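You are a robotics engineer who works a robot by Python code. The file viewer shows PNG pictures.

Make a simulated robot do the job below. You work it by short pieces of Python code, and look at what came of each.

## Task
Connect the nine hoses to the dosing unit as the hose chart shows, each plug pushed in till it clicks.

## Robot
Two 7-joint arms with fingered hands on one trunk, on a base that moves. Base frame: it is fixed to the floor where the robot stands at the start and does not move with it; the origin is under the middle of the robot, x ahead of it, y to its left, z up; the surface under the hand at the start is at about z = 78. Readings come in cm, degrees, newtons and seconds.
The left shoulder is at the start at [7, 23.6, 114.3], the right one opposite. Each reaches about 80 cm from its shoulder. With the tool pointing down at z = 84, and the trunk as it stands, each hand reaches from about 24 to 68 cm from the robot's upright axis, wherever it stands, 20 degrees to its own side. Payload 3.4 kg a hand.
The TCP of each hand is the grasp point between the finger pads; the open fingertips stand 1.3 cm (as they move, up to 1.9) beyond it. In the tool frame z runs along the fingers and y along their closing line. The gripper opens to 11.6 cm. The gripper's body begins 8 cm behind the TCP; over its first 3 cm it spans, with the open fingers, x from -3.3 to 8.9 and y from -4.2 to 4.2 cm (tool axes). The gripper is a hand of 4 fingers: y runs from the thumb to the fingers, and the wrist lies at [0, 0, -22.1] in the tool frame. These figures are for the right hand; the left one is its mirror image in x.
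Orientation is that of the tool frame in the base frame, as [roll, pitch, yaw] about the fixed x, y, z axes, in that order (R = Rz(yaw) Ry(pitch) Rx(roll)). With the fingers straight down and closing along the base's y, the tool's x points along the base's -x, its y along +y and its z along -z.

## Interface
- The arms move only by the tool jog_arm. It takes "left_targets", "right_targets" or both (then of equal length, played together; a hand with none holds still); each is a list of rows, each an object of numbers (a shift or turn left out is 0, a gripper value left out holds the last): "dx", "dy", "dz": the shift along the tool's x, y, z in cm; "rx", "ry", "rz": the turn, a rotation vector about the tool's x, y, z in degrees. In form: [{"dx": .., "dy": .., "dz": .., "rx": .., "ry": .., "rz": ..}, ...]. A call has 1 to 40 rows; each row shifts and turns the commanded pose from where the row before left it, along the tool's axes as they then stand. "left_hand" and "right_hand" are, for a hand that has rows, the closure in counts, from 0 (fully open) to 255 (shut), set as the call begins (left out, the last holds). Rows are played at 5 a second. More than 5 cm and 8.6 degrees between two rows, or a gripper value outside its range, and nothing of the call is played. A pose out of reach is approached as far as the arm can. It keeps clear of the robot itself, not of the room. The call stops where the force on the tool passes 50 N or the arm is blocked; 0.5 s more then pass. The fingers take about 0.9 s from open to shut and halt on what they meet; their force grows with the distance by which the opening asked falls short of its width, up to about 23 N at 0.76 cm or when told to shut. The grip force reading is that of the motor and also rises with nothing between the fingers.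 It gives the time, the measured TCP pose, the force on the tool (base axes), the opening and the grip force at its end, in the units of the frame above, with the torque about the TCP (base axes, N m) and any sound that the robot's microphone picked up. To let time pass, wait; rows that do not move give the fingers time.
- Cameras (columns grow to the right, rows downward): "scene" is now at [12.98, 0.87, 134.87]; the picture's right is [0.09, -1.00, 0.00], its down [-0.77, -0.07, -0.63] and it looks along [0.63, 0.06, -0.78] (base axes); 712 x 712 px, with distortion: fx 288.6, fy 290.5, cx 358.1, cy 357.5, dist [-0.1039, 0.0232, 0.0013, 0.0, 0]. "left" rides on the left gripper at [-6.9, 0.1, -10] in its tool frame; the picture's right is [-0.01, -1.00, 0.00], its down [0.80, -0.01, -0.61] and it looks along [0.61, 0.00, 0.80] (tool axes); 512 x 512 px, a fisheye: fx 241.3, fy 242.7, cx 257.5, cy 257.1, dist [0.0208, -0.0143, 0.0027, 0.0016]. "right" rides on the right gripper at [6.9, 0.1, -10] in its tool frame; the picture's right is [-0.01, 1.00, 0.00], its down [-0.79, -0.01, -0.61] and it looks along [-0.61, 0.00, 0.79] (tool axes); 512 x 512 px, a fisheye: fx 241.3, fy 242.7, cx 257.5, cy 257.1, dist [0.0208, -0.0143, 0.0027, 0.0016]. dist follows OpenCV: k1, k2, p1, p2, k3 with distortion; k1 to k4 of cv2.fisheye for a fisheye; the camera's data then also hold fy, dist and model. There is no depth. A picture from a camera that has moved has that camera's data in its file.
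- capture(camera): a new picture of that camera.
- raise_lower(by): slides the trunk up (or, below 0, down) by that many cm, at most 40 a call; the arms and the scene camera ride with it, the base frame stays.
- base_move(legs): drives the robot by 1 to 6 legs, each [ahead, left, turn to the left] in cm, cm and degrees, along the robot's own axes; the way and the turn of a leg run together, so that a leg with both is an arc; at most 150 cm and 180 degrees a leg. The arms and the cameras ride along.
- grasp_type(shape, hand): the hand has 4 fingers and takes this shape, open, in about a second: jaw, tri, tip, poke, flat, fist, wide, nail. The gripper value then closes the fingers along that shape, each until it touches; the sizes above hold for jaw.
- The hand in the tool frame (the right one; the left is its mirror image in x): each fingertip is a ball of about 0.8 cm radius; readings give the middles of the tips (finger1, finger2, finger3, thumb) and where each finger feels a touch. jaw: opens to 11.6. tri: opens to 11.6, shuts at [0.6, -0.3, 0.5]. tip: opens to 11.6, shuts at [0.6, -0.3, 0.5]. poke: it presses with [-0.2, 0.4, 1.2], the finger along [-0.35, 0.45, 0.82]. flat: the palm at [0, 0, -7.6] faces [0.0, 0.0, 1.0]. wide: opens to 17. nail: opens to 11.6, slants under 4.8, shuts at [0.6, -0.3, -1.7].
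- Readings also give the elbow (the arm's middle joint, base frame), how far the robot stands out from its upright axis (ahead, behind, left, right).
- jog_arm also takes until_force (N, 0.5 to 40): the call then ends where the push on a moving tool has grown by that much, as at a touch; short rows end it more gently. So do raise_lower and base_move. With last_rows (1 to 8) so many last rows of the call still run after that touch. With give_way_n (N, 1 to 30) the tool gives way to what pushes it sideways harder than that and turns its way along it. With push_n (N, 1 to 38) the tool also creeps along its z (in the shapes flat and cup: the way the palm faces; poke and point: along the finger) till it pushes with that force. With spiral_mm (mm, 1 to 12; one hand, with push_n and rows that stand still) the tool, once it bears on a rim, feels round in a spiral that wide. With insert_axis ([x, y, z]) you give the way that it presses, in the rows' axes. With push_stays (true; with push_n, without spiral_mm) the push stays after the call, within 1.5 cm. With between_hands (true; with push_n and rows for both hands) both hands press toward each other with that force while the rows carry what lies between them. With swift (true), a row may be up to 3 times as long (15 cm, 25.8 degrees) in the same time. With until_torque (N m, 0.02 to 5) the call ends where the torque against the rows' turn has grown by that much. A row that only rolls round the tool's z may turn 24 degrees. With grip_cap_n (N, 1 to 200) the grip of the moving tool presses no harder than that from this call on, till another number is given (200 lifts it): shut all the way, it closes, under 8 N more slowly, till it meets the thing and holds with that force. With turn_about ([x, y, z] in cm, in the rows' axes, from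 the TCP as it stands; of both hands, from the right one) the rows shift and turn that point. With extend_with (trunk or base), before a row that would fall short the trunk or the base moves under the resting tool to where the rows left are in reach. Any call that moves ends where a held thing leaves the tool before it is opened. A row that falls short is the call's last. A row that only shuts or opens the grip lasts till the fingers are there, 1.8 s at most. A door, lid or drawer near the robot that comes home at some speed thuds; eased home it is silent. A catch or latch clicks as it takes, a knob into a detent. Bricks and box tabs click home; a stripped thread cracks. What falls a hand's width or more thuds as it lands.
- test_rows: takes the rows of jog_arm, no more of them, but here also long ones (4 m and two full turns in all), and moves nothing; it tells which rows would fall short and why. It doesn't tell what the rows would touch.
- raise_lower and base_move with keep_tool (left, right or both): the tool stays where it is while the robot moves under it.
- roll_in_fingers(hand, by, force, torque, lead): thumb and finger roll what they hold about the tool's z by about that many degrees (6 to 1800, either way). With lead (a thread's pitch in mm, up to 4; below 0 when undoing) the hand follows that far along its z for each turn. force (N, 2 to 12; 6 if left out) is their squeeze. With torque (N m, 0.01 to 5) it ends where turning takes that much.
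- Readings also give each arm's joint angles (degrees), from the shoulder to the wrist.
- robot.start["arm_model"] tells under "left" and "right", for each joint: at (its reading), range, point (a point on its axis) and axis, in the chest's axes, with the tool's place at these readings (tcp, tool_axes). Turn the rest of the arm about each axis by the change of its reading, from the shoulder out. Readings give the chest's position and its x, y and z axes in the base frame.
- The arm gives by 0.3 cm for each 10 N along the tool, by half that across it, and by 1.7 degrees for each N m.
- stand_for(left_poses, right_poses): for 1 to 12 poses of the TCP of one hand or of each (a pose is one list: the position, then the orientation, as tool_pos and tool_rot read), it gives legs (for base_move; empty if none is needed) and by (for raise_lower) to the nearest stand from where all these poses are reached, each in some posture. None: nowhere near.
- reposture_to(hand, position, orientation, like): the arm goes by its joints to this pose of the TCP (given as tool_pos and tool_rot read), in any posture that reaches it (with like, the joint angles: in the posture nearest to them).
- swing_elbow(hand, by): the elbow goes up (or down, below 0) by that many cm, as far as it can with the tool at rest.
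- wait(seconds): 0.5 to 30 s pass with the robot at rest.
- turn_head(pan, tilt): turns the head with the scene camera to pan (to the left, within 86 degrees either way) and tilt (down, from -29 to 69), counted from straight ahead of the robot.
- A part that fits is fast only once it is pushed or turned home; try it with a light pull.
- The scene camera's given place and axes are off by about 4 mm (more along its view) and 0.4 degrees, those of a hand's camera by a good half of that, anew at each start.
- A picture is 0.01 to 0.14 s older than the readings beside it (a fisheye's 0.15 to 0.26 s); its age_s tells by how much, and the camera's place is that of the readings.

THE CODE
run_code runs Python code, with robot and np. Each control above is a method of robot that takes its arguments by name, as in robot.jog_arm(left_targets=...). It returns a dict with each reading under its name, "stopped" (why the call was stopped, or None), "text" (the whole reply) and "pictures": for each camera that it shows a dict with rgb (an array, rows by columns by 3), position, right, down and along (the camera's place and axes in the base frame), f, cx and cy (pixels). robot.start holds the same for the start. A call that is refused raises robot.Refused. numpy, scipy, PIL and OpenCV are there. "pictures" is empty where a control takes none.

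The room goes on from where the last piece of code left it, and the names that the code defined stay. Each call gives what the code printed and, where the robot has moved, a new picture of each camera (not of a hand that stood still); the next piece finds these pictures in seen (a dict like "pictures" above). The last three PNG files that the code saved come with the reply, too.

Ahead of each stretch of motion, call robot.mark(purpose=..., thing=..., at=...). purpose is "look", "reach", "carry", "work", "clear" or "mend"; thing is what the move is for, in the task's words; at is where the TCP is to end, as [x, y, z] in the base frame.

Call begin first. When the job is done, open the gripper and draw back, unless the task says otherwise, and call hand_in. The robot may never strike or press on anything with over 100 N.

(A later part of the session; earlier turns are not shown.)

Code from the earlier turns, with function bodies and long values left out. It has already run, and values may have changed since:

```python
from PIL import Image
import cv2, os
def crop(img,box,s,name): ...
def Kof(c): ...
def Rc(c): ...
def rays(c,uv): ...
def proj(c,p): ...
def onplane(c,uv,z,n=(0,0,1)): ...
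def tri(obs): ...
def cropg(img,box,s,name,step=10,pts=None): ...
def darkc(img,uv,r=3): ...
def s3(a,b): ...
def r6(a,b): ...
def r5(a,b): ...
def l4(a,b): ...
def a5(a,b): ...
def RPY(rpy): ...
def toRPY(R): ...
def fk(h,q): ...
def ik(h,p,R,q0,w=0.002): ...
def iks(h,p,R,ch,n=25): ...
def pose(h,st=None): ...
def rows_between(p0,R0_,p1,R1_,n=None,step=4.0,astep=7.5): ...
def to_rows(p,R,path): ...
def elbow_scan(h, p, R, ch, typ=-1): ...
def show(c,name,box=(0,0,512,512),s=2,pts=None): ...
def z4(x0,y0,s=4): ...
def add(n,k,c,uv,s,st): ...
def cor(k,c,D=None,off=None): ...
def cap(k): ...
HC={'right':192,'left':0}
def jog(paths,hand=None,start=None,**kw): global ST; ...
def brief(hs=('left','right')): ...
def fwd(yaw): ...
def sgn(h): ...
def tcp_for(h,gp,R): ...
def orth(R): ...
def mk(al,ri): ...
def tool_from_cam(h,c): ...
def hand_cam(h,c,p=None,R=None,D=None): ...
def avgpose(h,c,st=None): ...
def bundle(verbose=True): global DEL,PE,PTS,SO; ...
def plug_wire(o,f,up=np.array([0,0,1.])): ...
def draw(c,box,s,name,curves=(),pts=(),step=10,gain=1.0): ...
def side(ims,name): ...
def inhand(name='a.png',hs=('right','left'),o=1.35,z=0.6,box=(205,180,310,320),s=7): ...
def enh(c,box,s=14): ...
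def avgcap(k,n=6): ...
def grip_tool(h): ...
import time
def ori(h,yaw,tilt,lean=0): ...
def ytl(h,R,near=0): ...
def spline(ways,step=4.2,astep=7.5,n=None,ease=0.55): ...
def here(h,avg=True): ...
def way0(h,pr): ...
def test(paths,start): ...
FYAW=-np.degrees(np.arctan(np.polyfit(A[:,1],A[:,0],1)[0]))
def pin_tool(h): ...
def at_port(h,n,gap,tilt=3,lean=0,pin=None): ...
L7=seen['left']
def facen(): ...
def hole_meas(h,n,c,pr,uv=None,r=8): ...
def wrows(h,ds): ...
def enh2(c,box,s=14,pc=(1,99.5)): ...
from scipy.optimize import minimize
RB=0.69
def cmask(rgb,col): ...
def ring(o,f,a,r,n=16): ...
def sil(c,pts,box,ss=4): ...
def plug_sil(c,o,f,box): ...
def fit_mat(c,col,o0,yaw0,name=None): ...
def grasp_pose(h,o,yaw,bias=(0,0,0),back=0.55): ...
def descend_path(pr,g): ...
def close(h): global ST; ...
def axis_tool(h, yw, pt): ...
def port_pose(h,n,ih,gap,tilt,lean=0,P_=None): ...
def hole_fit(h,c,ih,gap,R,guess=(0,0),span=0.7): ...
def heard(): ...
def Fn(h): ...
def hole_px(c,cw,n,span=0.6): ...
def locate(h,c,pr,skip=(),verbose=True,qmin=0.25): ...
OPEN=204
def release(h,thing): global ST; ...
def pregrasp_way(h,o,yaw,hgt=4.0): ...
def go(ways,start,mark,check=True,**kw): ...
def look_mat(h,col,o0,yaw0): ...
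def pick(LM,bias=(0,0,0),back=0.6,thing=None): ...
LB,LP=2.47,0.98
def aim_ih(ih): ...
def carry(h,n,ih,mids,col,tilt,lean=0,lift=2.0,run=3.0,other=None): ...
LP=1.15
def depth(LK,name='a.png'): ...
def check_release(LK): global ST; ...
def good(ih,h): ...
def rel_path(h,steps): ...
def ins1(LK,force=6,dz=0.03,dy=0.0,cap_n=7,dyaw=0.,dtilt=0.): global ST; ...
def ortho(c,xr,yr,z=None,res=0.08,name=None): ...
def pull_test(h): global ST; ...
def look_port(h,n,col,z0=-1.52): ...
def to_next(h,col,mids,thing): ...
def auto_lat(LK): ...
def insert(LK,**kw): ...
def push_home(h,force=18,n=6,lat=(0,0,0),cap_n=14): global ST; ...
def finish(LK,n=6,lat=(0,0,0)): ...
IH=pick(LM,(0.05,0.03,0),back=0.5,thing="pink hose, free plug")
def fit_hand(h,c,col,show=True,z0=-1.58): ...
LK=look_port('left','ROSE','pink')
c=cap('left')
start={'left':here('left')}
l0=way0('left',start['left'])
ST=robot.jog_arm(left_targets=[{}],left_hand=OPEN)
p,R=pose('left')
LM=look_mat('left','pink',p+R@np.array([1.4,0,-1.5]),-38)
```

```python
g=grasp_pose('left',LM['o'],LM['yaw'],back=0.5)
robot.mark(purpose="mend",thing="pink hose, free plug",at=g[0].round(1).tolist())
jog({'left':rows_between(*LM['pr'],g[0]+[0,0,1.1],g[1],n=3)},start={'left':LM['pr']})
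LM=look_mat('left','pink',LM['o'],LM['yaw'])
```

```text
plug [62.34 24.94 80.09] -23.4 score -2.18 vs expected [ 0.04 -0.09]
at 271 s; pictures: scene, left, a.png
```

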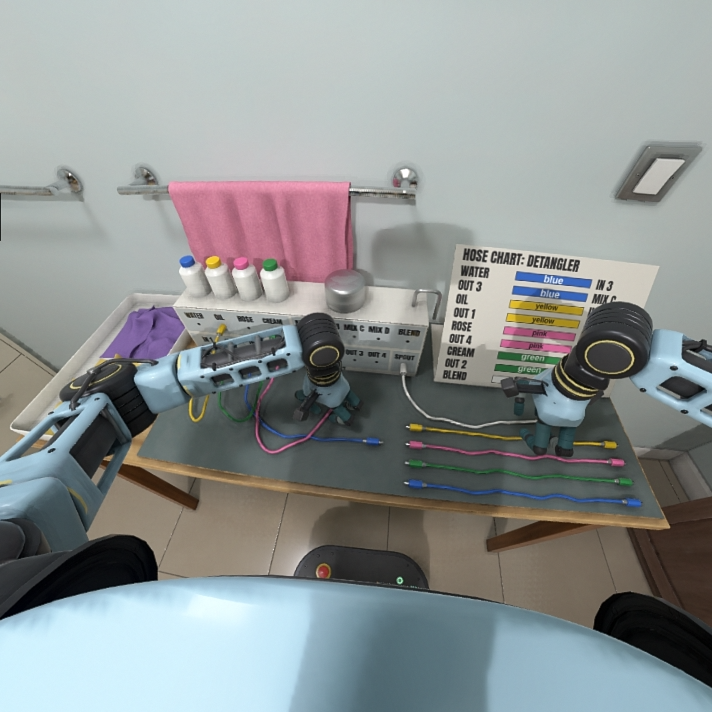

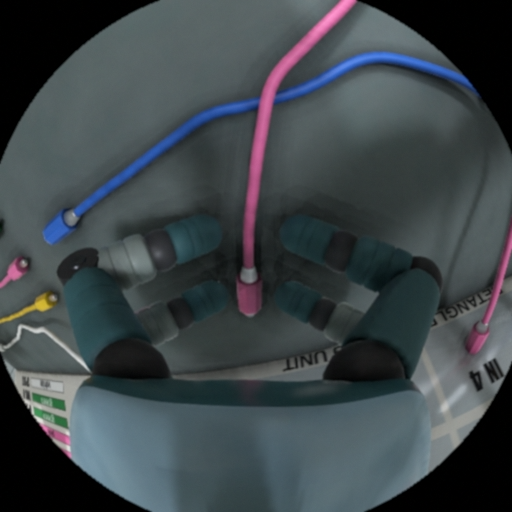

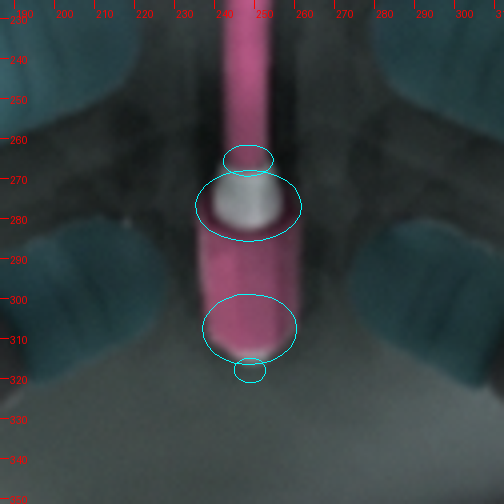

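```python
def fit_hand(h,c,col,show=True,z0=-1.58):
    ct=hand_cam(h,c); u0=251 if h=='left' else 262; box=(u0-28,272,u0+28,345); x0,y0,x1,y1=box
    Mb=cmask(c['rgb'],col)[y0:y1,x0:x1] if col=='white' else cmask(c['rgb'][y0:y1,x0:x1],col)
    core=np.median(Mb[305-y0:320-y0,22:34])
    if core<0.12: print('NO PLUG IN THE PINCH'); return None
    Mb=np.clip(Mb/max(0.3,core),0,1)
    ua,ub=proj(ct,[[1.9*sgn(h),0,-1.75],[1.9*sgn(h),0.1,-1.75]]); vc=int(ua[1])
    rw=Mb[vc+1-y0:vc+7-y0,11:46]; uc=(rw.sum(0)*np.arange(x0+11,x0+46)).sum()/max(rw.sum(),1e-6)
    ymid=float(np.clip(0.1*(uc-ua[0])/(ub[0]-ua[0]),-.25,.25))
    W=np.ones_like(Mb); yy,xx=np.mgrid[y0:y1,x0:x1]
    for sg in (-1,1):
        for k in (0,.5,1,1.5):
            q=np.array([1.9*sgn(h),ymid+sg*(1.22+k*.75),-1.76-k*.65]); u,v=proj(ct,q)[0]; r=ct['f']*.8/np.linalg.norm(q-ct['position'])+1
            W[(xx-u)**2+(yy-v)**2<r*r]=0
    Wt=W*(yy>288)*(1-2*Mb)/8
    Rc_=Rc(ct); kd=ct['dist']
    def pj(P_):
        q=(P_-ct['position'])@Rc_; r=np.hypot(q[:,0],q[:,1]); t=np.arctan2(r,q[:,2]); s_=t*(1+kd[0]*t**2+kd[1]*t**4)/r
        return np.stack([ct['cx']+ct['f']*q[:,0]*s_,ct['cy']+ct['fy']*q[:,1]*s_],1)
    def sl(uv):
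        m=np.zeros(((y1-y0)*3,(x1-x0)*3),np.uint8); cv2.fillConvexPoly(m,cv2.convexHull((((uv-[x0-.5,y0-.5])*3-.5)*16).astype(np.int32)),255,cv2.LINE_AA,4)
        return cv2.resize(m,(x1-x0,y1-y0),interpolation=cv2.INTER_AREA)/255.
    tt=np.linspace(0,2*np.pi,16,endpoint=False); CS=np.cos(tt)[:,None]*RB; SN=np.sin(tt)[:,None]*RB
    def geo(v):
        f=axis_tool(h,v[3]*10,v[4]*10); pinch=np.array([1.9*sgn(h),v[1],v[2]]); return pinch-f*v[0],f
    def cost(v):
        o,f=geo(v); s_=np.array([-f[1],f[0],0])/np.hypot(f[0],f[1]); u=np.array([-f[2]*s_[1],f[2]*s_[0],f[0]*s_[1]-f[1]*s_[0]])
        r0=o+CS*s_+SN*u; uv=pj(np.vstack([r0,r0+f*LB]))
        return (Wt*sl(uv)*(1-sl(uv[:16]))).sum()+((v[1]-ymid)/.03)**2/2+((v[2]-z0)/.05)**2/2+((v[4]-.05)/.2)**2/2
    best=None
    for yw in (-.3,.2):
        v0=np.array([.6,ymid,z0,yw,0.05])
        s=minimize(cost,v0,method='Nelder-Mead',options=dict(initial_simplex=np.vstack([v0,v0+np.diag([.15,.04,.05,.3,.2])]),xatol=.008,fatol=2e-2,maxfev=220))
        if best is None or s.fun<best.fun: best=s
    v=best.x; o,f=geo(v); res=dict(o=o,f=f,pin=o+f*(LB+LP),back=v[0],y=v[1],z=v[2],yaw=v[3]*10,pitch=v[4]*10,h=h)
    print('in hand: back %.2f y %.2f z %.2f yaw %.1f pitch %.1f pin'%(v[0],v[1],v[2],v[3]*10,v[4]*10),res['pin'])
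    if show: res['im']=draw(ct,(u0-45,255,u0+45,365),7,None,plug_wire(o,f),gain=1.3)
    return res
def look_port(h,n,col,z0=-1.52,c=None):
    c=c or cap(h); pr0=avgpose(h,c); ih=fit_hand(h,c,col,show=False,z0=z0)
    if ih is None: return None
    pr,ob=locate(h,c,pr0,qmin=0.2)
    pinw=pr[0]+pr[1]@ih['pin']; d=PTS[n]-pinw; gap=d@facen(); latm=d-gap*facen()
    e1=np.cross([0,0,1.],facen()); e2=np.array([0,0,1.])
    off,q,cc,circ=hole_fit(h,c,ih,gap,pr[1],(latm@e1,latm@e2),0.28); lat=off[0]*e1+off[1]*e2; fw=pr[1]@ih['f']
    print('gap %.2f'%gap,'offset (left,up) by map',np.array([latm@e1,latm@e2]),'seen',off,'q %.1f'%q,'plug heading %.1f pitch %.1f'%(np.degrees(np.arctan2(fw[1],fw[0]))-FYAW,np.degrees(np.arcsin(fw[2]))))
    u0=251 if h=='left' else 262
    draw(hand_cam(h,c),(u0-45,255,u0+45,365),7,'c.png',plug_wire(ih['o'],ih['f'])+[circ],gain=1.3)
    return dict(pr=pr,pr0=pr0,ih=ih,Ph=pinw+gap*facen()+lat,gap=gap,lat=lat,n=n,h=h,col=col,fw=fw,q=q,nl=len(ob))
t0=time.time(); cL=LK['last'][0] if 'last' in LK else L7
t0=time.time(); x=fit_hand('left',L7,'white'); print(time.time()-t0)
t0=time.time(); x2=locate('left',L7,tool_from_cam('left',L7)); print(time.time()-t0)
t0=time.time(); hole_fit('left',L7,IH,2.3,tool_from_cam('left',L7)[1],(0,0),0.28); print(time.time()-t0)
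t0=time.time(); cap('left'); print(time.time()-t0)
```

```text
in hand: back -0.24 y 0.04 z -1.62 yaw -9.3 pitch 7.3 pin [ 5.67 -0.58 -2.1 ]
0.15039873123168945
landmarks [('MIX C', 0.31, 0.4), ('OUT 1', 0.29, 0.1), ('OUT 2', 0.41, 0.3)] shift [ 0.06 -0.38 -0.03  0.37  0.08  0.04]
0.47567081451416016
0.02405524253845215
1.1375923156738281
at 271 s; pictures: none, as the robot has not moved
```

```python
def descend_path(pr,g):
    p,R=pr; hgt=p[2]-g[0][2]
    if hgt<1.6: return [(g[0]+[0,0,dz],g[1]) for dz in (min(hgt,0.9)-.1,0.5,0.25,0.1,-0.05,-0.2,-0.35,-0.5)]
    top=rows_between(p,R,g[0]+[0,0,min(2.0,hgt*0.6)],g[1],step=2.0,astep=7)
    return top+[(g[0]+[0,0,dz],g[1]) for dz in (1.1,0.6,0.3,0.1,-0.05,-0.2,-0.35,-0.5)]
def pick(LM,bias=(0,0,0),back=0.5,thing=None,purpose="reach"):
    h=LM['h']; g=grasp_pose(h,LM['o'],LM['yaw'],bias,back)
    robot.mark(purpose=purpose,thing=thing or "%s hose plug"%LM['col'],at=g[0].round(1).tolist())
    jog({h:descend_path(LM['pr'],g)},start={h:LM['pr']},until_force=2.5); brief((h,))
    if ST[h+'_tool_pos'][2]>78.72: print('STOPPED HIGH'); return None
    close(h); brief((h,))
    c=cap(h); ih=fit_hand(h,c,LM['col'])
    if ih: ih['im'].save('b.png'); ih['pr']=avgpose(h,c)
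    return ih
def carry(h,n,ih,mids,col,tilt,lean=0,lift=2.0,run=3.0,grip=7.5):
    ih=dict(ih,h=h); ia=aim_ih(ih); start={h:ih.get('pr') or here(h)}; l0=way0(h,start[h])
    end=port_pose(h,n,ia,1.25,tilt,lean); pre=port_pose(h,n,ia,1.25+run,tilt,lean)
    for w in (end,pre): w[1]+=AIM[h][1]; w[2]+=AIM[h][2]
    up=list(np.array(l0[:3])+[0,0,lift]-0.2*fwd(l0[3]))+l0[3:]
    ways={h:[l0,up]+mids+[pre,end]}
    go(ways,start,dict(purpose="carry",thing="%s hose plug to %s"%(col,n),at=[float(a) for a in np.round(end[:3],1)]),grip_cap_n=grip)
    return look_port(h,n,col)
AIM={'left':np.array([0,0.12,0.15]),'right':np.zeros(3)}
def ready(LK):
    ok=LK is not None and LK['q']>3.3 and np.linalg.norm(LK['lat'])<0.5 and 0.8<LK['gap']<2.0 and abs(LK['ih']['yaw'])<8 and abs(LK['ih']['pitch'])<3.5 and 0.3<LK['ih']['back']<1.0
    if not ok: print('NOT READY')
    return ok
IH=pick(LM,back=0.62,thing="pink hose, free plug",purpose="mend")
done=False
if good(IH,'left'):
    LK=carry('left','ROSE',IH,[[59,30,89.5,-18,0,0],[59.5,39.5,92,-8,0,0]],'pink',0.0,run=2.5)
    if ready(LK): done=insert(LK,dz=0.06,cap_n=8)
```

```text
t 272.5 stopped: stopped in row 7 (left hand): the force on the tool changed by as much as was asked; the commanded pose now lies on the row's line, as far along as the tool got | base [18.77, 16.01, 0.1]
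  left [60.99, 25.4, 78.51] [-179.8, 0.7, -23.6] F [0.1, 0.4, 0.5]  M [0.02, -0.03, 0.01] w 2.33 g 0.0 
    tips [[-1.97, 1.95, -1.77], [1.89, 1.96, -1.69], [1.92, -2.01, -1.72], [-1.94, -1.99, -1.8]] q [57.6, 32.9, -77.2, 102.6, 63.0, -90.8, -47.0]
  >> left_touch: [-, -, [2.32, -1.86, -0.76], -]
  >> stopped in row 7 (left hand): the force on the tool changed by as much as was asked; the commanded pose now lies on the row's line, as far along as the tool got
t 274.4 stopped: None | base [18.77, 16.01, 0.1]
  left [60.96, 25.45, 78.47] [-179.8, 0.8, -23.6] F [-0.4, 0.9, 2.4] [0.44, 0.07, 1.49] M [0.04, 0.03, 0.01] w 0.34 g 5.0 
    tips [[-1.92, 0.92, -1.73], [1.85, 1.22, -1.81], [1.92, -1.39, -1.78], [-1.91, -0.87, -1.67]] q [57.6, 33.0, -77.2, 102.6, 63.0, -90.7, -47.1]
  >> left_touch: [[-1.38, 0.64, -0.79], [1.85, 0.72, -1.71], [1.86, -0.7, -1.69], [-1.43, -0.49, -0.8]]
in hand: back 0.84 y -0.05 z -1.59 yaw -1.4 pitch 1.0 pin [ 4.67 -0.12 -1.63]
t 277.6 stopped: None | base [18.77, 16.01, 0.1]
  left [66.74, 44.62, 89.93] [179.9, 0.0, -2.9] F [0.2, 0.5, -0.9]  M [0.0, 0.0, 0.02] w 0.28 g 7.0 
    tips [[-1.92, 0.92, -1.73], [1.85, 1.22, -1.81], [1.92, -1.39, -1.78], [-1.91, -0.87, -1.67]] q [63.5, 57.7, -60.9, 101.0, 77.6, -98.3, -54.2]
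  >> left_touch: [-, [1.87, 0.65, -1.69], [1.91, -0.7, -1.67], -]
in hand: back 0.84 y -0.04 z -1.52 yaw -0.0 pitch 1.9 pin [ 4.68 -0.04 -1.61]
landmarks [('WATER', 0.33, 0.3), ('ROSE', 0.39, 0.4), ('MIX B', 0.36, 0.2), ('MIX C', 0.27, 0.2), ('OUT 3', 0.2, 0.2)] shift [-0.02 -0.23  0.   -0.07  0.03 -0.03]
gap 1.14 offset (left,up) by map [ 0.05 -0.1 ] seen [ 0.06 -0.1 ] q 5.3 plug heading -1.5 pitch 1.9
t 281.1 stopped: stopped in row 13 (left hand): the force on the tool changed by as much as was asked; the commanded pose now lies on the row's line, as far along as the tool got | base [18.77, 16.01, 0.1]
  left [68.47, 44.59, 89.83] [179.8, -0.3, -2.9] F [-3.8, -0.4, 1.0]  M [-0.04, -0.11, 0.05] w 0.28 g 7.7 
    tips [[-1.92, 0.92, -1.73], [1.85, 1.22, -1.81], [1.93, -1.2, -1.77], [-1.91, -0.87, -1.67]] q [64.5, 54.6, -61.2, 96.1, 76.3, -98.5, -56.2]
  >> left_touch: [-, [1.94, 0.56, -1.72], [1.93, -0.67, -1.73], -]
  >> stopped in row 13 (left hand): the force on the tool changed by as much as was asked; the commanded pose now lies on the row's line, as far along as the tool got
in hand: back 0.84 y -0.07 z -1.51 yaw -1.4 pitch 1.8 pin [ 4.68 -0.13 -1.6 ]
depth 0.55 (by travel 0.49) pin off axis [ 0.    0.07 -0.  ] landmarks 3
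t 283.1 stopped: None | base [18.76, 16.0, 0.1]
  left [69.18, 44.48, 89.99] [180.0, -0.5, -3.0] F [-16.5, -0.1, -0.5]  M [0.04, -0.26, 0.02] w 0.3 g 14.3 
    tips [[-1.89, 0.84, -1.75], [1.93, 1.07, -1.95], [1.93, -1.2, -1.77], [-1.91, -0.87, -1.67]] q [65.3, 52.8, -61.5, 93.2, 75.6, -98.6, -57.4]
  >> left_touch: [-, [1.84, 0.65, -1.64], [1.94, -0.71, -1.66], -]
  >> heard: snap
in hand: back 1.09 y -0.09 z -1.51 yaw -1.7 pitch 1.0 pin [ 4.43 -0.17 -1.55]
depth 1.03 (by travel 1.29) pin off axis [0.   0.08 0.09] landmarks 3
pull 1.06 force 5.4 [] [68.98, 44.64, 89.88] [5.42, -0.28, 1.03]
at 285 s; pictures: scene, left, c.png, a.png, b.png
```

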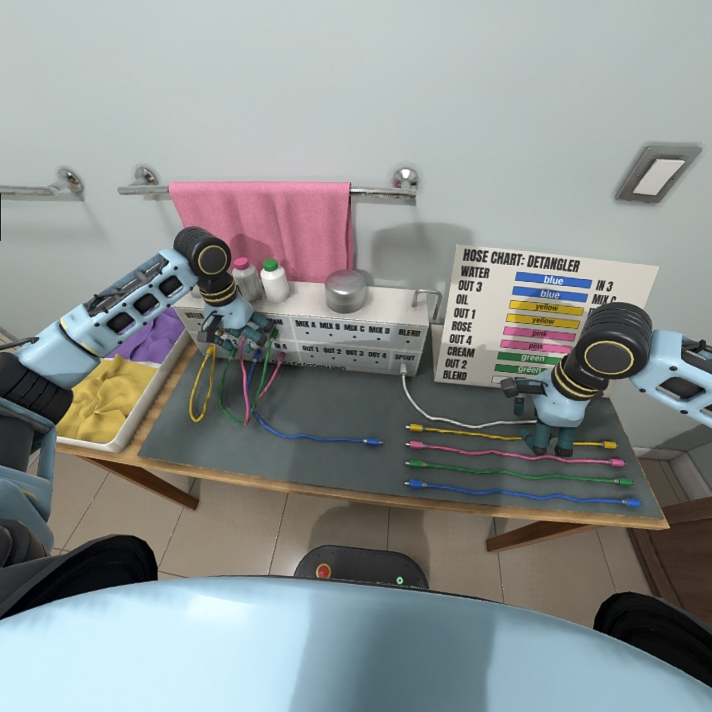

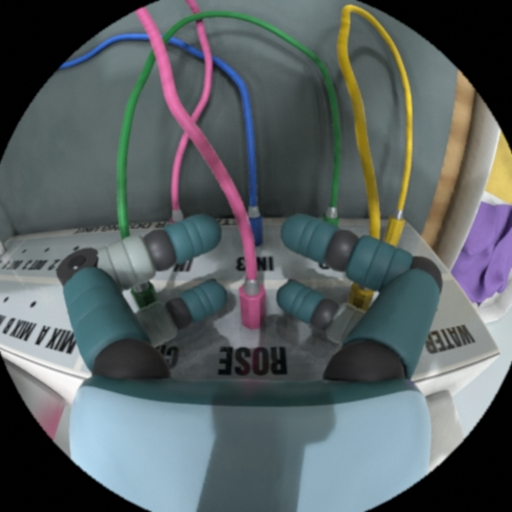

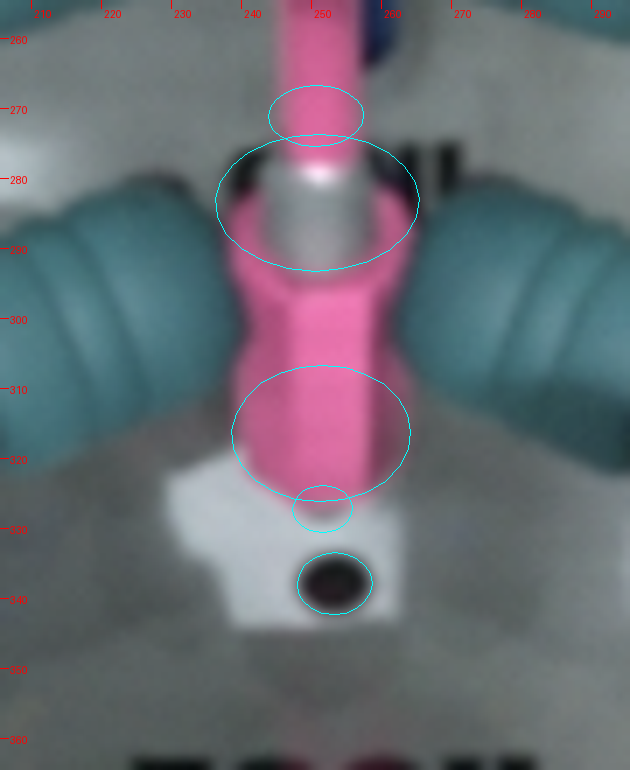

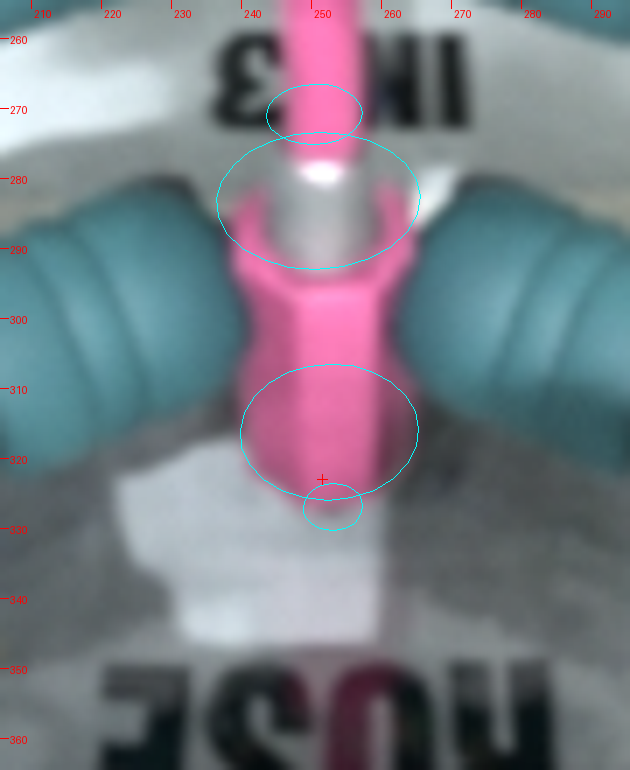

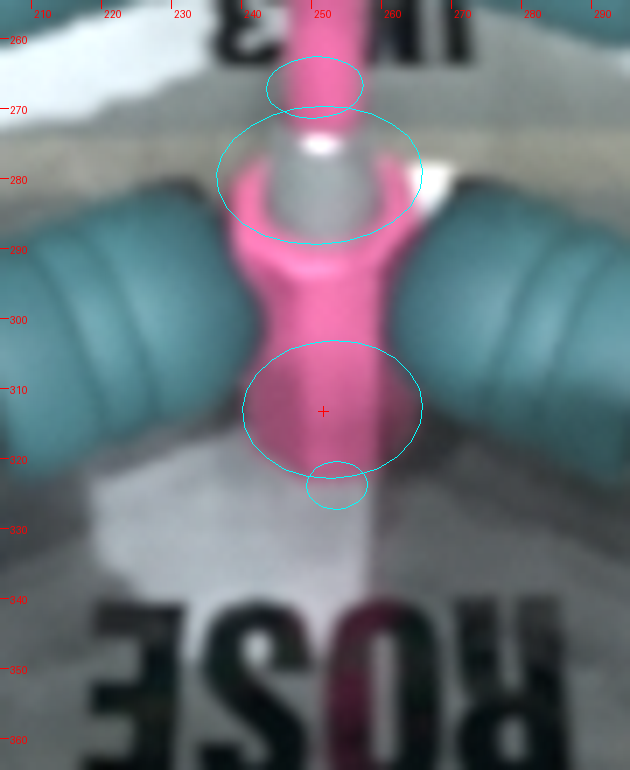

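```python
import inspect
c=cor('scene',avgcap('scene',4))
ortho(c,(42,74),(-40,64),res=0.08,name='a.png')
from PIL import Image
Image.fromarray(np.clip(c['rgb'],0,255).astype(np.uint8)).resize((1424,1424),Image.LANCZOS).save('b.png')
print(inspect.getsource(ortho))
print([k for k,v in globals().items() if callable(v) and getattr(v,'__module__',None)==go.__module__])
```

```text
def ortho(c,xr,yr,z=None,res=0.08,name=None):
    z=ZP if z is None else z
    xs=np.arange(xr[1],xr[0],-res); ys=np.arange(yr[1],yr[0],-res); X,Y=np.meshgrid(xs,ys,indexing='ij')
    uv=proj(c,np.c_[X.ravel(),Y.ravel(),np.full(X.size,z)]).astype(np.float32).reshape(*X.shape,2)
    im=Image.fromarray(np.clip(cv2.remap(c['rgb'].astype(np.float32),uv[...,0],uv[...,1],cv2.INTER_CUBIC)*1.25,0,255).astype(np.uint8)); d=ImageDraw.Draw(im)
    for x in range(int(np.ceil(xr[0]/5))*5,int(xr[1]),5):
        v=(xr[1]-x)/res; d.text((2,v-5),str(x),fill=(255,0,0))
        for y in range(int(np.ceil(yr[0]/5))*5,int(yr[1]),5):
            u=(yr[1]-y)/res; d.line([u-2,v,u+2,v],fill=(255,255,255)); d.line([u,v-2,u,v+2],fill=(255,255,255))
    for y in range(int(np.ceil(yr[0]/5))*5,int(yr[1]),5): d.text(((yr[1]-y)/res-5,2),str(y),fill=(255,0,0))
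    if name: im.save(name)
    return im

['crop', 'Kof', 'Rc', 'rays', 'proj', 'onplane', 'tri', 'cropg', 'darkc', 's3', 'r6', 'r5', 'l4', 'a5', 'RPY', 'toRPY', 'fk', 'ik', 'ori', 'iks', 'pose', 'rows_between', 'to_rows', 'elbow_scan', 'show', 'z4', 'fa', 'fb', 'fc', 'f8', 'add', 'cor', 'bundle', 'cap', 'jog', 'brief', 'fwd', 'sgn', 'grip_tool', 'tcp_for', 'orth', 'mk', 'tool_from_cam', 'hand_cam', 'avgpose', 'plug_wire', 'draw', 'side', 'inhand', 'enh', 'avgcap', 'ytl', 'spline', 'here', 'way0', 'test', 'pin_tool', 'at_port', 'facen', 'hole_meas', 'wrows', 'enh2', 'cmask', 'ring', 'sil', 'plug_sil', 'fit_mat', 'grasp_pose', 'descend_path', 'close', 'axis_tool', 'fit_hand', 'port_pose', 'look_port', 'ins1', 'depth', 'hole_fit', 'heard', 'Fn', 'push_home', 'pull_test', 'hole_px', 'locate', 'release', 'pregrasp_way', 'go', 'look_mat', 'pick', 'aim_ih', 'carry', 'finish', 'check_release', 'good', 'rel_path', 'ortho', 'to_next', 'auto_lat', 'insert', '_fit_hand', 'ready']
at 285 s; pictures: a.png, b.png
```

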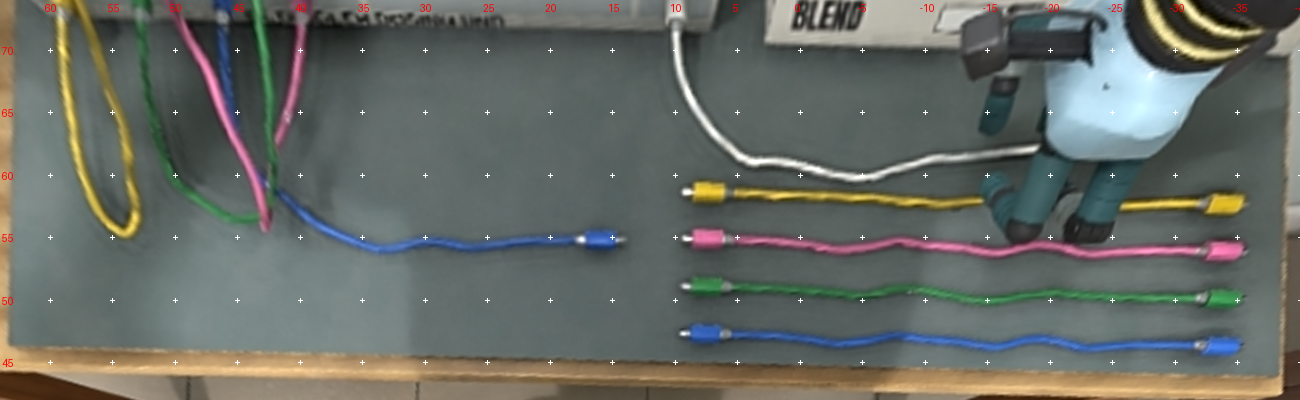

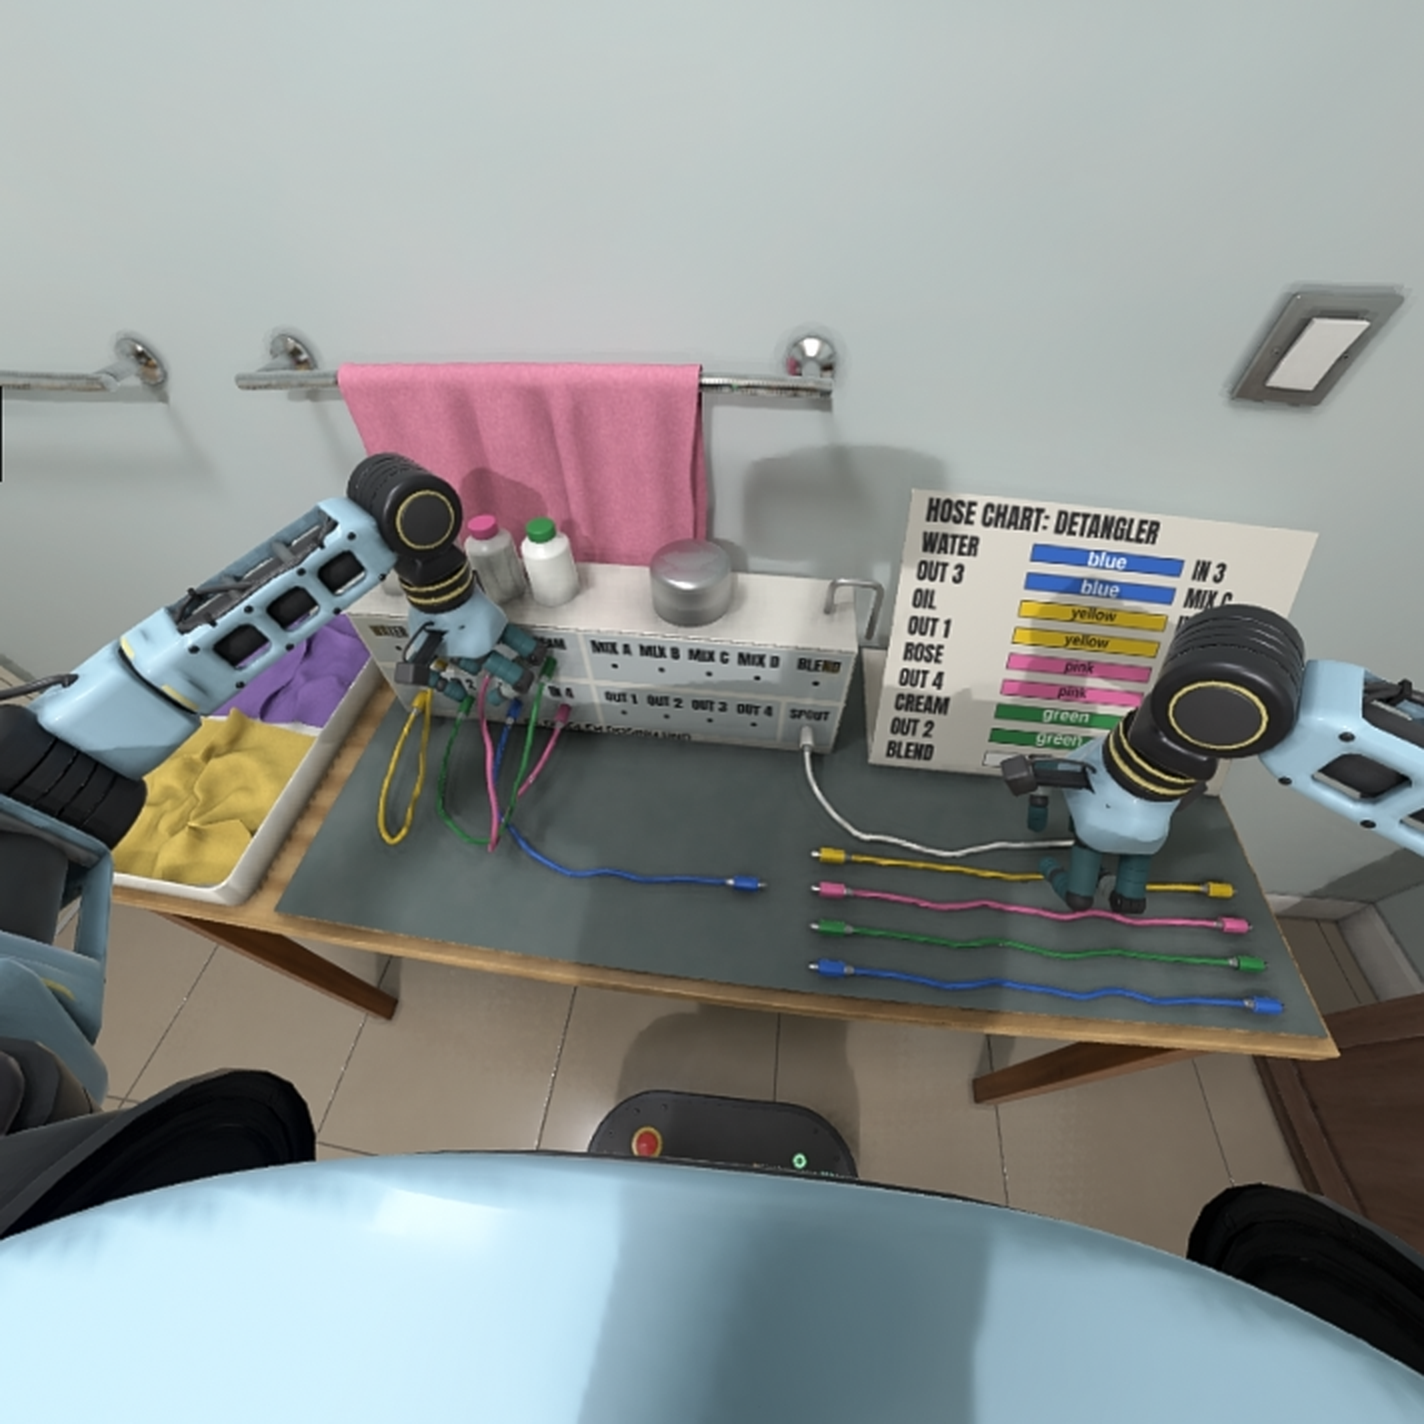

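```python
LM=to_next('left','blue',[[62.5,39,93.5,-20,0,0],[55.5,23,86,-80,-1,0]],"blue hose, free plug")
```

```text
t 289.9 stopped: None | base [18.77, 16.0, 0.1]
  left [54.94, 18.68, 82.38] [179.8, 1.5, -90.6] F [0.0, 0.5, -0.4]  M [0.02, 0.01, 0.0] w 2.38 g 0.1 
    tips [[-1.83, 2.0, -1.66], [1.96, 2.05, -1.69], [1.92, -2.08, -1.7], [-1.93, -2.01, -1.75]] q [62.4, 24.0, -81.8, 111.4, 65.2, -97.1, -96.3]
plug [54.92 17.43 80.09] -89.5 score -2.55 vs expected [0.02 0.13]
at 290 s; pictures: scene, left, a.png
```

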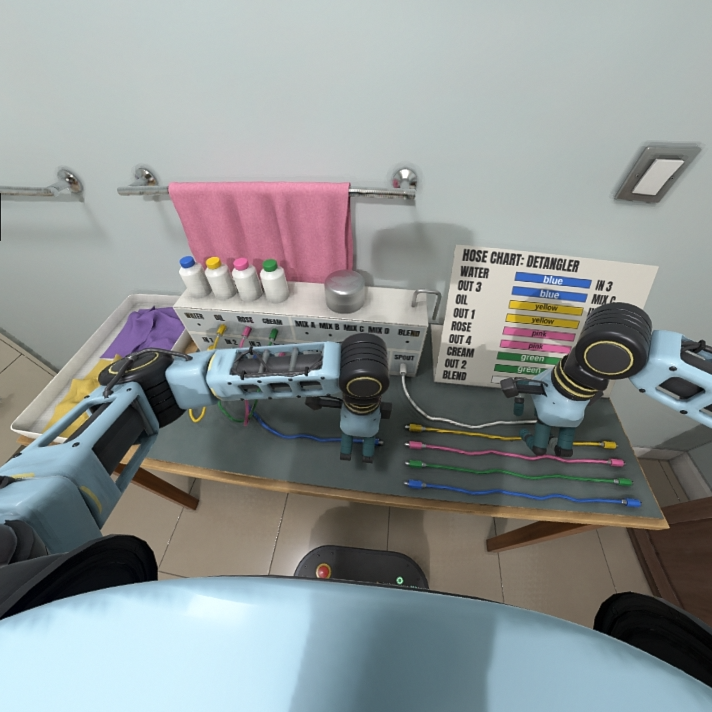

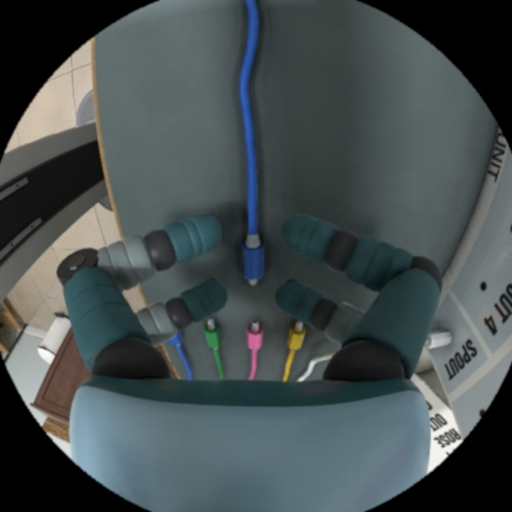

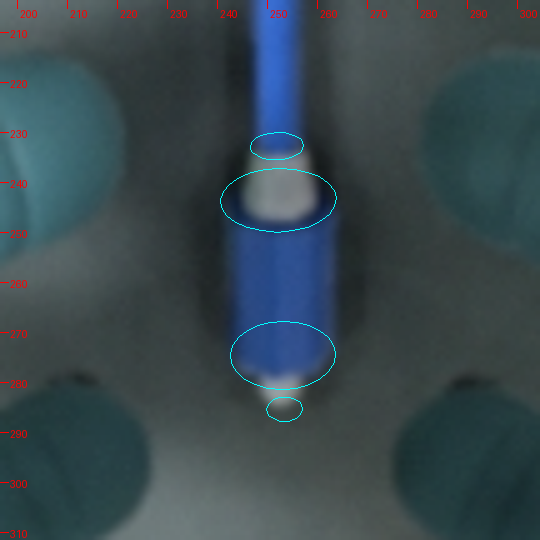

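```python
done=False
IH=pick(LM,(0,0,0),back=0.47,thing="blue hose, free plug")
if good(IH,'left'):
    LK=carry('left','WATER',IH,[[55.5,25,86,-72,0,0],[57.5,37,91,-35,0,0],[60,50,91.3,-8,0,0]],'blue',0.2,run=2.8)
    if ready(LK): done=insert(LK,dz=0.05,cap_n=8)
print(done)
```

```text
t 292.8 stopped: stopped in row 9 (left hand): the force on the tool changed by as much as was asked; the commanded pose now lies on the row's line, as far along as the tool got | base [18.77, 16.01, 0.1]
  left [54.93, 18.75, 78.36] [-179.9, 0.7, -89.5] F [1.3, -0.4, 2.1]  M [-0.02, 0.0, 0.03] w 2.31 g 0.1 
    tips [[-1.83, 2.0, -1.66], [1.85, 2.03, -1.82], [1.92, -2.08, -1.7], [-1.9, -1.86, -1.71]] q [58.9, 24.7, -84.8, 108.8, 60.4, -91.7, -97.1]
  >> left_touch: [-, [2.3, 1.79, -0.85], [2.31, -1.9, -0.84], -]
  >> stopped in row 9 (left hand): the force on the tool changed by as much as was asked; the commanded pose now lies on the row's line, as far along as the tool got
t 294.5 stopped: None | base [18.77, 16.0, 0.1]
  left [54.89, 18.77, 78.35] [-179.9, 0.7, -89.5] F [0.3, 0.2, 1.4] [0.81, -0.1, 3.05] M [-0.01, 0.0, 0.02] w 0.2 g 5.1 
    tips [[-1.84, 0.85, -1.76], [1.85, 1.24, -1.82], [1.87, -1.29, -1.81], [-1.92, -0.72, -1.66]] q [58.9, 24.7, -84.8, 108.9, 60.4, -91.8, -97.0]
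  >> left_touch: [-, [1.76, 0.73, -1.75], [1.88, -0.73, -1.71], -]
in hand: back 0.71 y -0.03 z -1.58 yaw -1.7 pitch 0.5 pin [ 4.8  -0.12 -1.6 ]
t 299.7 stopped: None | base [18.77, 16.01, 0.1]
  left [66.93, 56.72, 90.19] [-180.0, 0.1, -3.0] F [0.0, 0.7, 0.4]  M [0.01, -0.01, 0.02] w 0.07 g 7.5 
    tips [[-1.97, 0.79, -1.67], [1.91, 1.22, -1.82], [1.92, -1.26, -1.74], [-1.9, -0.61, -1.72]] q [60.6, 68.4, -57.2, 91.5, 79.7, -95.3, -73.4]
  >> left_touch: [-, [1.8, 0.71, -1.68], [1.93, -0.76, -1.55], -]
in hand: back 0.87 y -0.03 z -1.51 yaw -2.4 pitch -0.8 pin [ 4.64 -0.14 -1.47]
landmarks [('WATER', array([253.31, 337.42]), 0.3441683053970337)]
gap 1.30 offset (left,up) by map [-0.25 -0.14] seen [-0.06 -0.06] q 5.1 plug heading 0.8 pitch -0.7
t 303.5 stopped: stopped in row 14 (left hand): the force on the tool changed by as much as was asked; the commanded pose now lies on the row's line, as far along as the tool got | base [18.76, 16.01, 0.1]
  left [69.06, 56.56, 90.06] [180.0, -0.4, -3.1] F [-4.8, 2.6, 1.5]  M [0.0, -0.08, -0.04] w 0.0 g 8.5 
    tips [[-1.97, 0.79, -1.67], [1.89, 0.66, -2.15], [1.88, -0.71, -2.13], [-1.9, -0.61, -1.72]] q [62.3, 64.0, -57.3, 85.9, 77.5, -96.1, -75.3]
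  >> stopped in row 14 (left hand): the force on the tool changed by as much as was asked; the commanded pose now lies on the row's line, as far along as the tool got
NO PLUG IN THE PINCH
landmarks []
Traceback (most recent call last):
  File "code94", line 5, in <module>
    if ready(LK): done=insert(LK,dz=0.05,cap_n=8)
                       ~~~~~~^^^^^^^^^^^^^^^^^^^^
  File "code81", line 6, in insert
    d=ins1(LK,**kw)
  File "code74", line 14, in ins1
    brief((h,)); return depth(LK)
                        ~~~~~^^^^
  File "code59", line 6, in depth
    d1=(pr[0]+pr[1]@ih['pin']-PTS[LK['n']]); dd=d1@facen(); lat=d1-dd*facen()
                    ~~^^^^^^^
TypeError: 'NoneType' object is not subscriptable
at 304 s; pictures: scene, left, b.png, c.png
```

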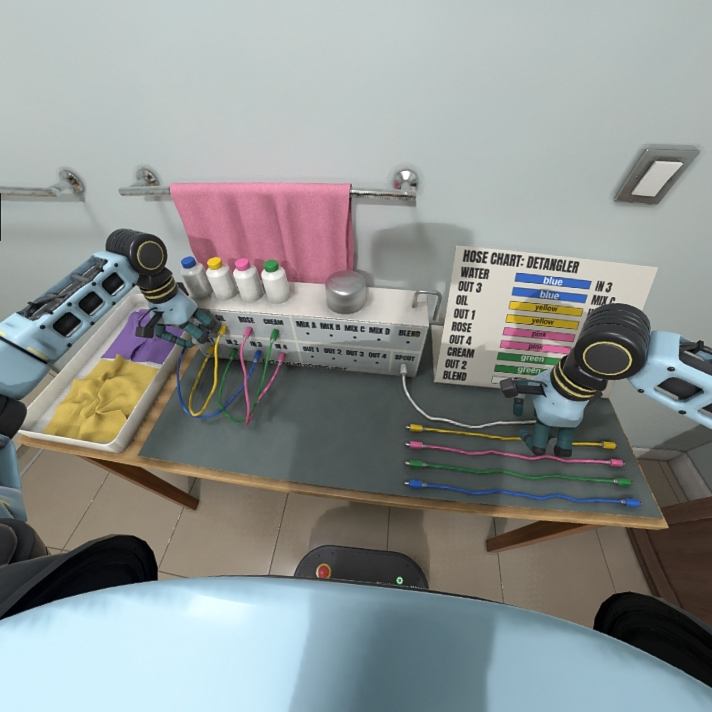

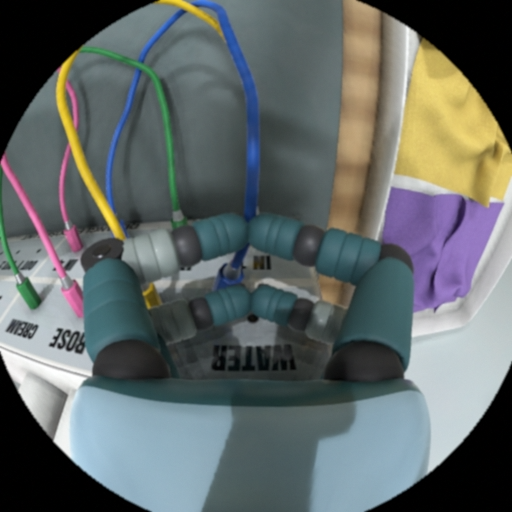

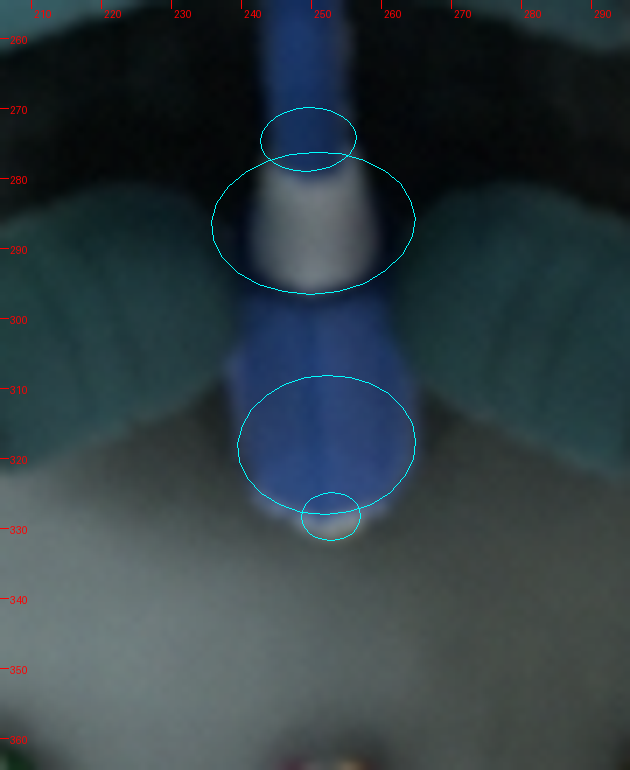

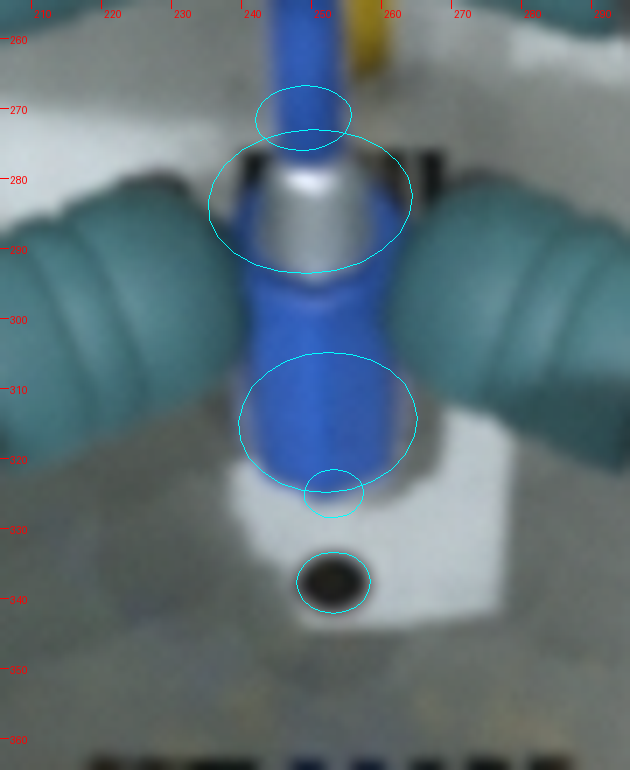

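```python
c=avgcap('left',4)
def zoom(c,box,k,name,gain=1.4):
    x0,y0,x1,y1=box
    im=Image.fromarray(np.clip(c['rgb'][y0:y1,x0:x1].astype(float)*gain,0,255).astype(np.uint8)).resize(((x1-x0)*k,(y1-y0)*k),Image.BICUBIC); im.save(name); return im
zoom(c,(150,170,330,350),6,'a.png',1.6)
s=avgcap('scene',4); zoom(s,(120,270,300,450),6,'b.png',1.2)
r=avgcap('right',3); zoom(r,(0,0,512,512),2,'c.png',1.2)
print(ST['text'])
```

```text
time_s: 303.5
left_tool_pos: [69.06, 56.56, 90.06]
left_tool_rot: [180.0, -0.4, -3.1]
left_wrist_force: [-4.8, 2.6, 1.5]
left_moment: [0.0, -0.08, -0.04]
left_width: 0.0
left_finger_force: 8.5
left_shape: nail
left_fingertips: [[-1.97, 0.79, -1.67], [1.89, 0.66, -2.15], [1.88, -0.71, -2.13], [-1.9, -0.61, -1.72]]
left_joint angles: [62.3, 64.0, -57.3, 85.9, 77.5, -96.1, -75.3]
left_elbow: [38.93, 63.21, 109.23]
right_tool_pos: [54.98, -10.05, 90.59]
right_tool_rot: [179.9, 0.2, 90.0]
right_wrist_force: [0.6, 1.6, 0.0]
right_moment: [-0.02, 0.02, 0.0]
right_width: 2.41
right_finger_force: 0.0
right_shape: nail
right_fingertips: [[1.93, 2.01, -1.69], [-1.93, 1.97, -1.79], [-1.91, -2.03, -1.72], [1.84, -2.0, -1.65]]
right_joint angles: [75.4, 75.5, -78.5, 131.2, 85.3, -90.3, 55.3]
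right_elbow: [35.07, -33.43, 113.13]
left joints allow a turn about the tool's z of: [90.0, -250.0]
trunk travel left (down, up): [-65.4, 28.6]
robot x, y, heading: [18.76, 16.01, 0.1]
stands out: [54.5, 26.3, 53.9, 55.9]
chest position: [18.97, 16.07, 114.67]
chest axes: [[1.0, 0.0001, -0.0012], [-0.0001, 1.0, -0.0005], [0.0012, 0.0005, 1.0]]
head pan, tilt: [5.3, 50.8]
stopped in row 14 (left hand): the force on the tool changed by as much as was asked; the commanded pose now lies on the row's line, as far along as the tool got
at 312 s; pictures: a.png, b.png, c.png
```

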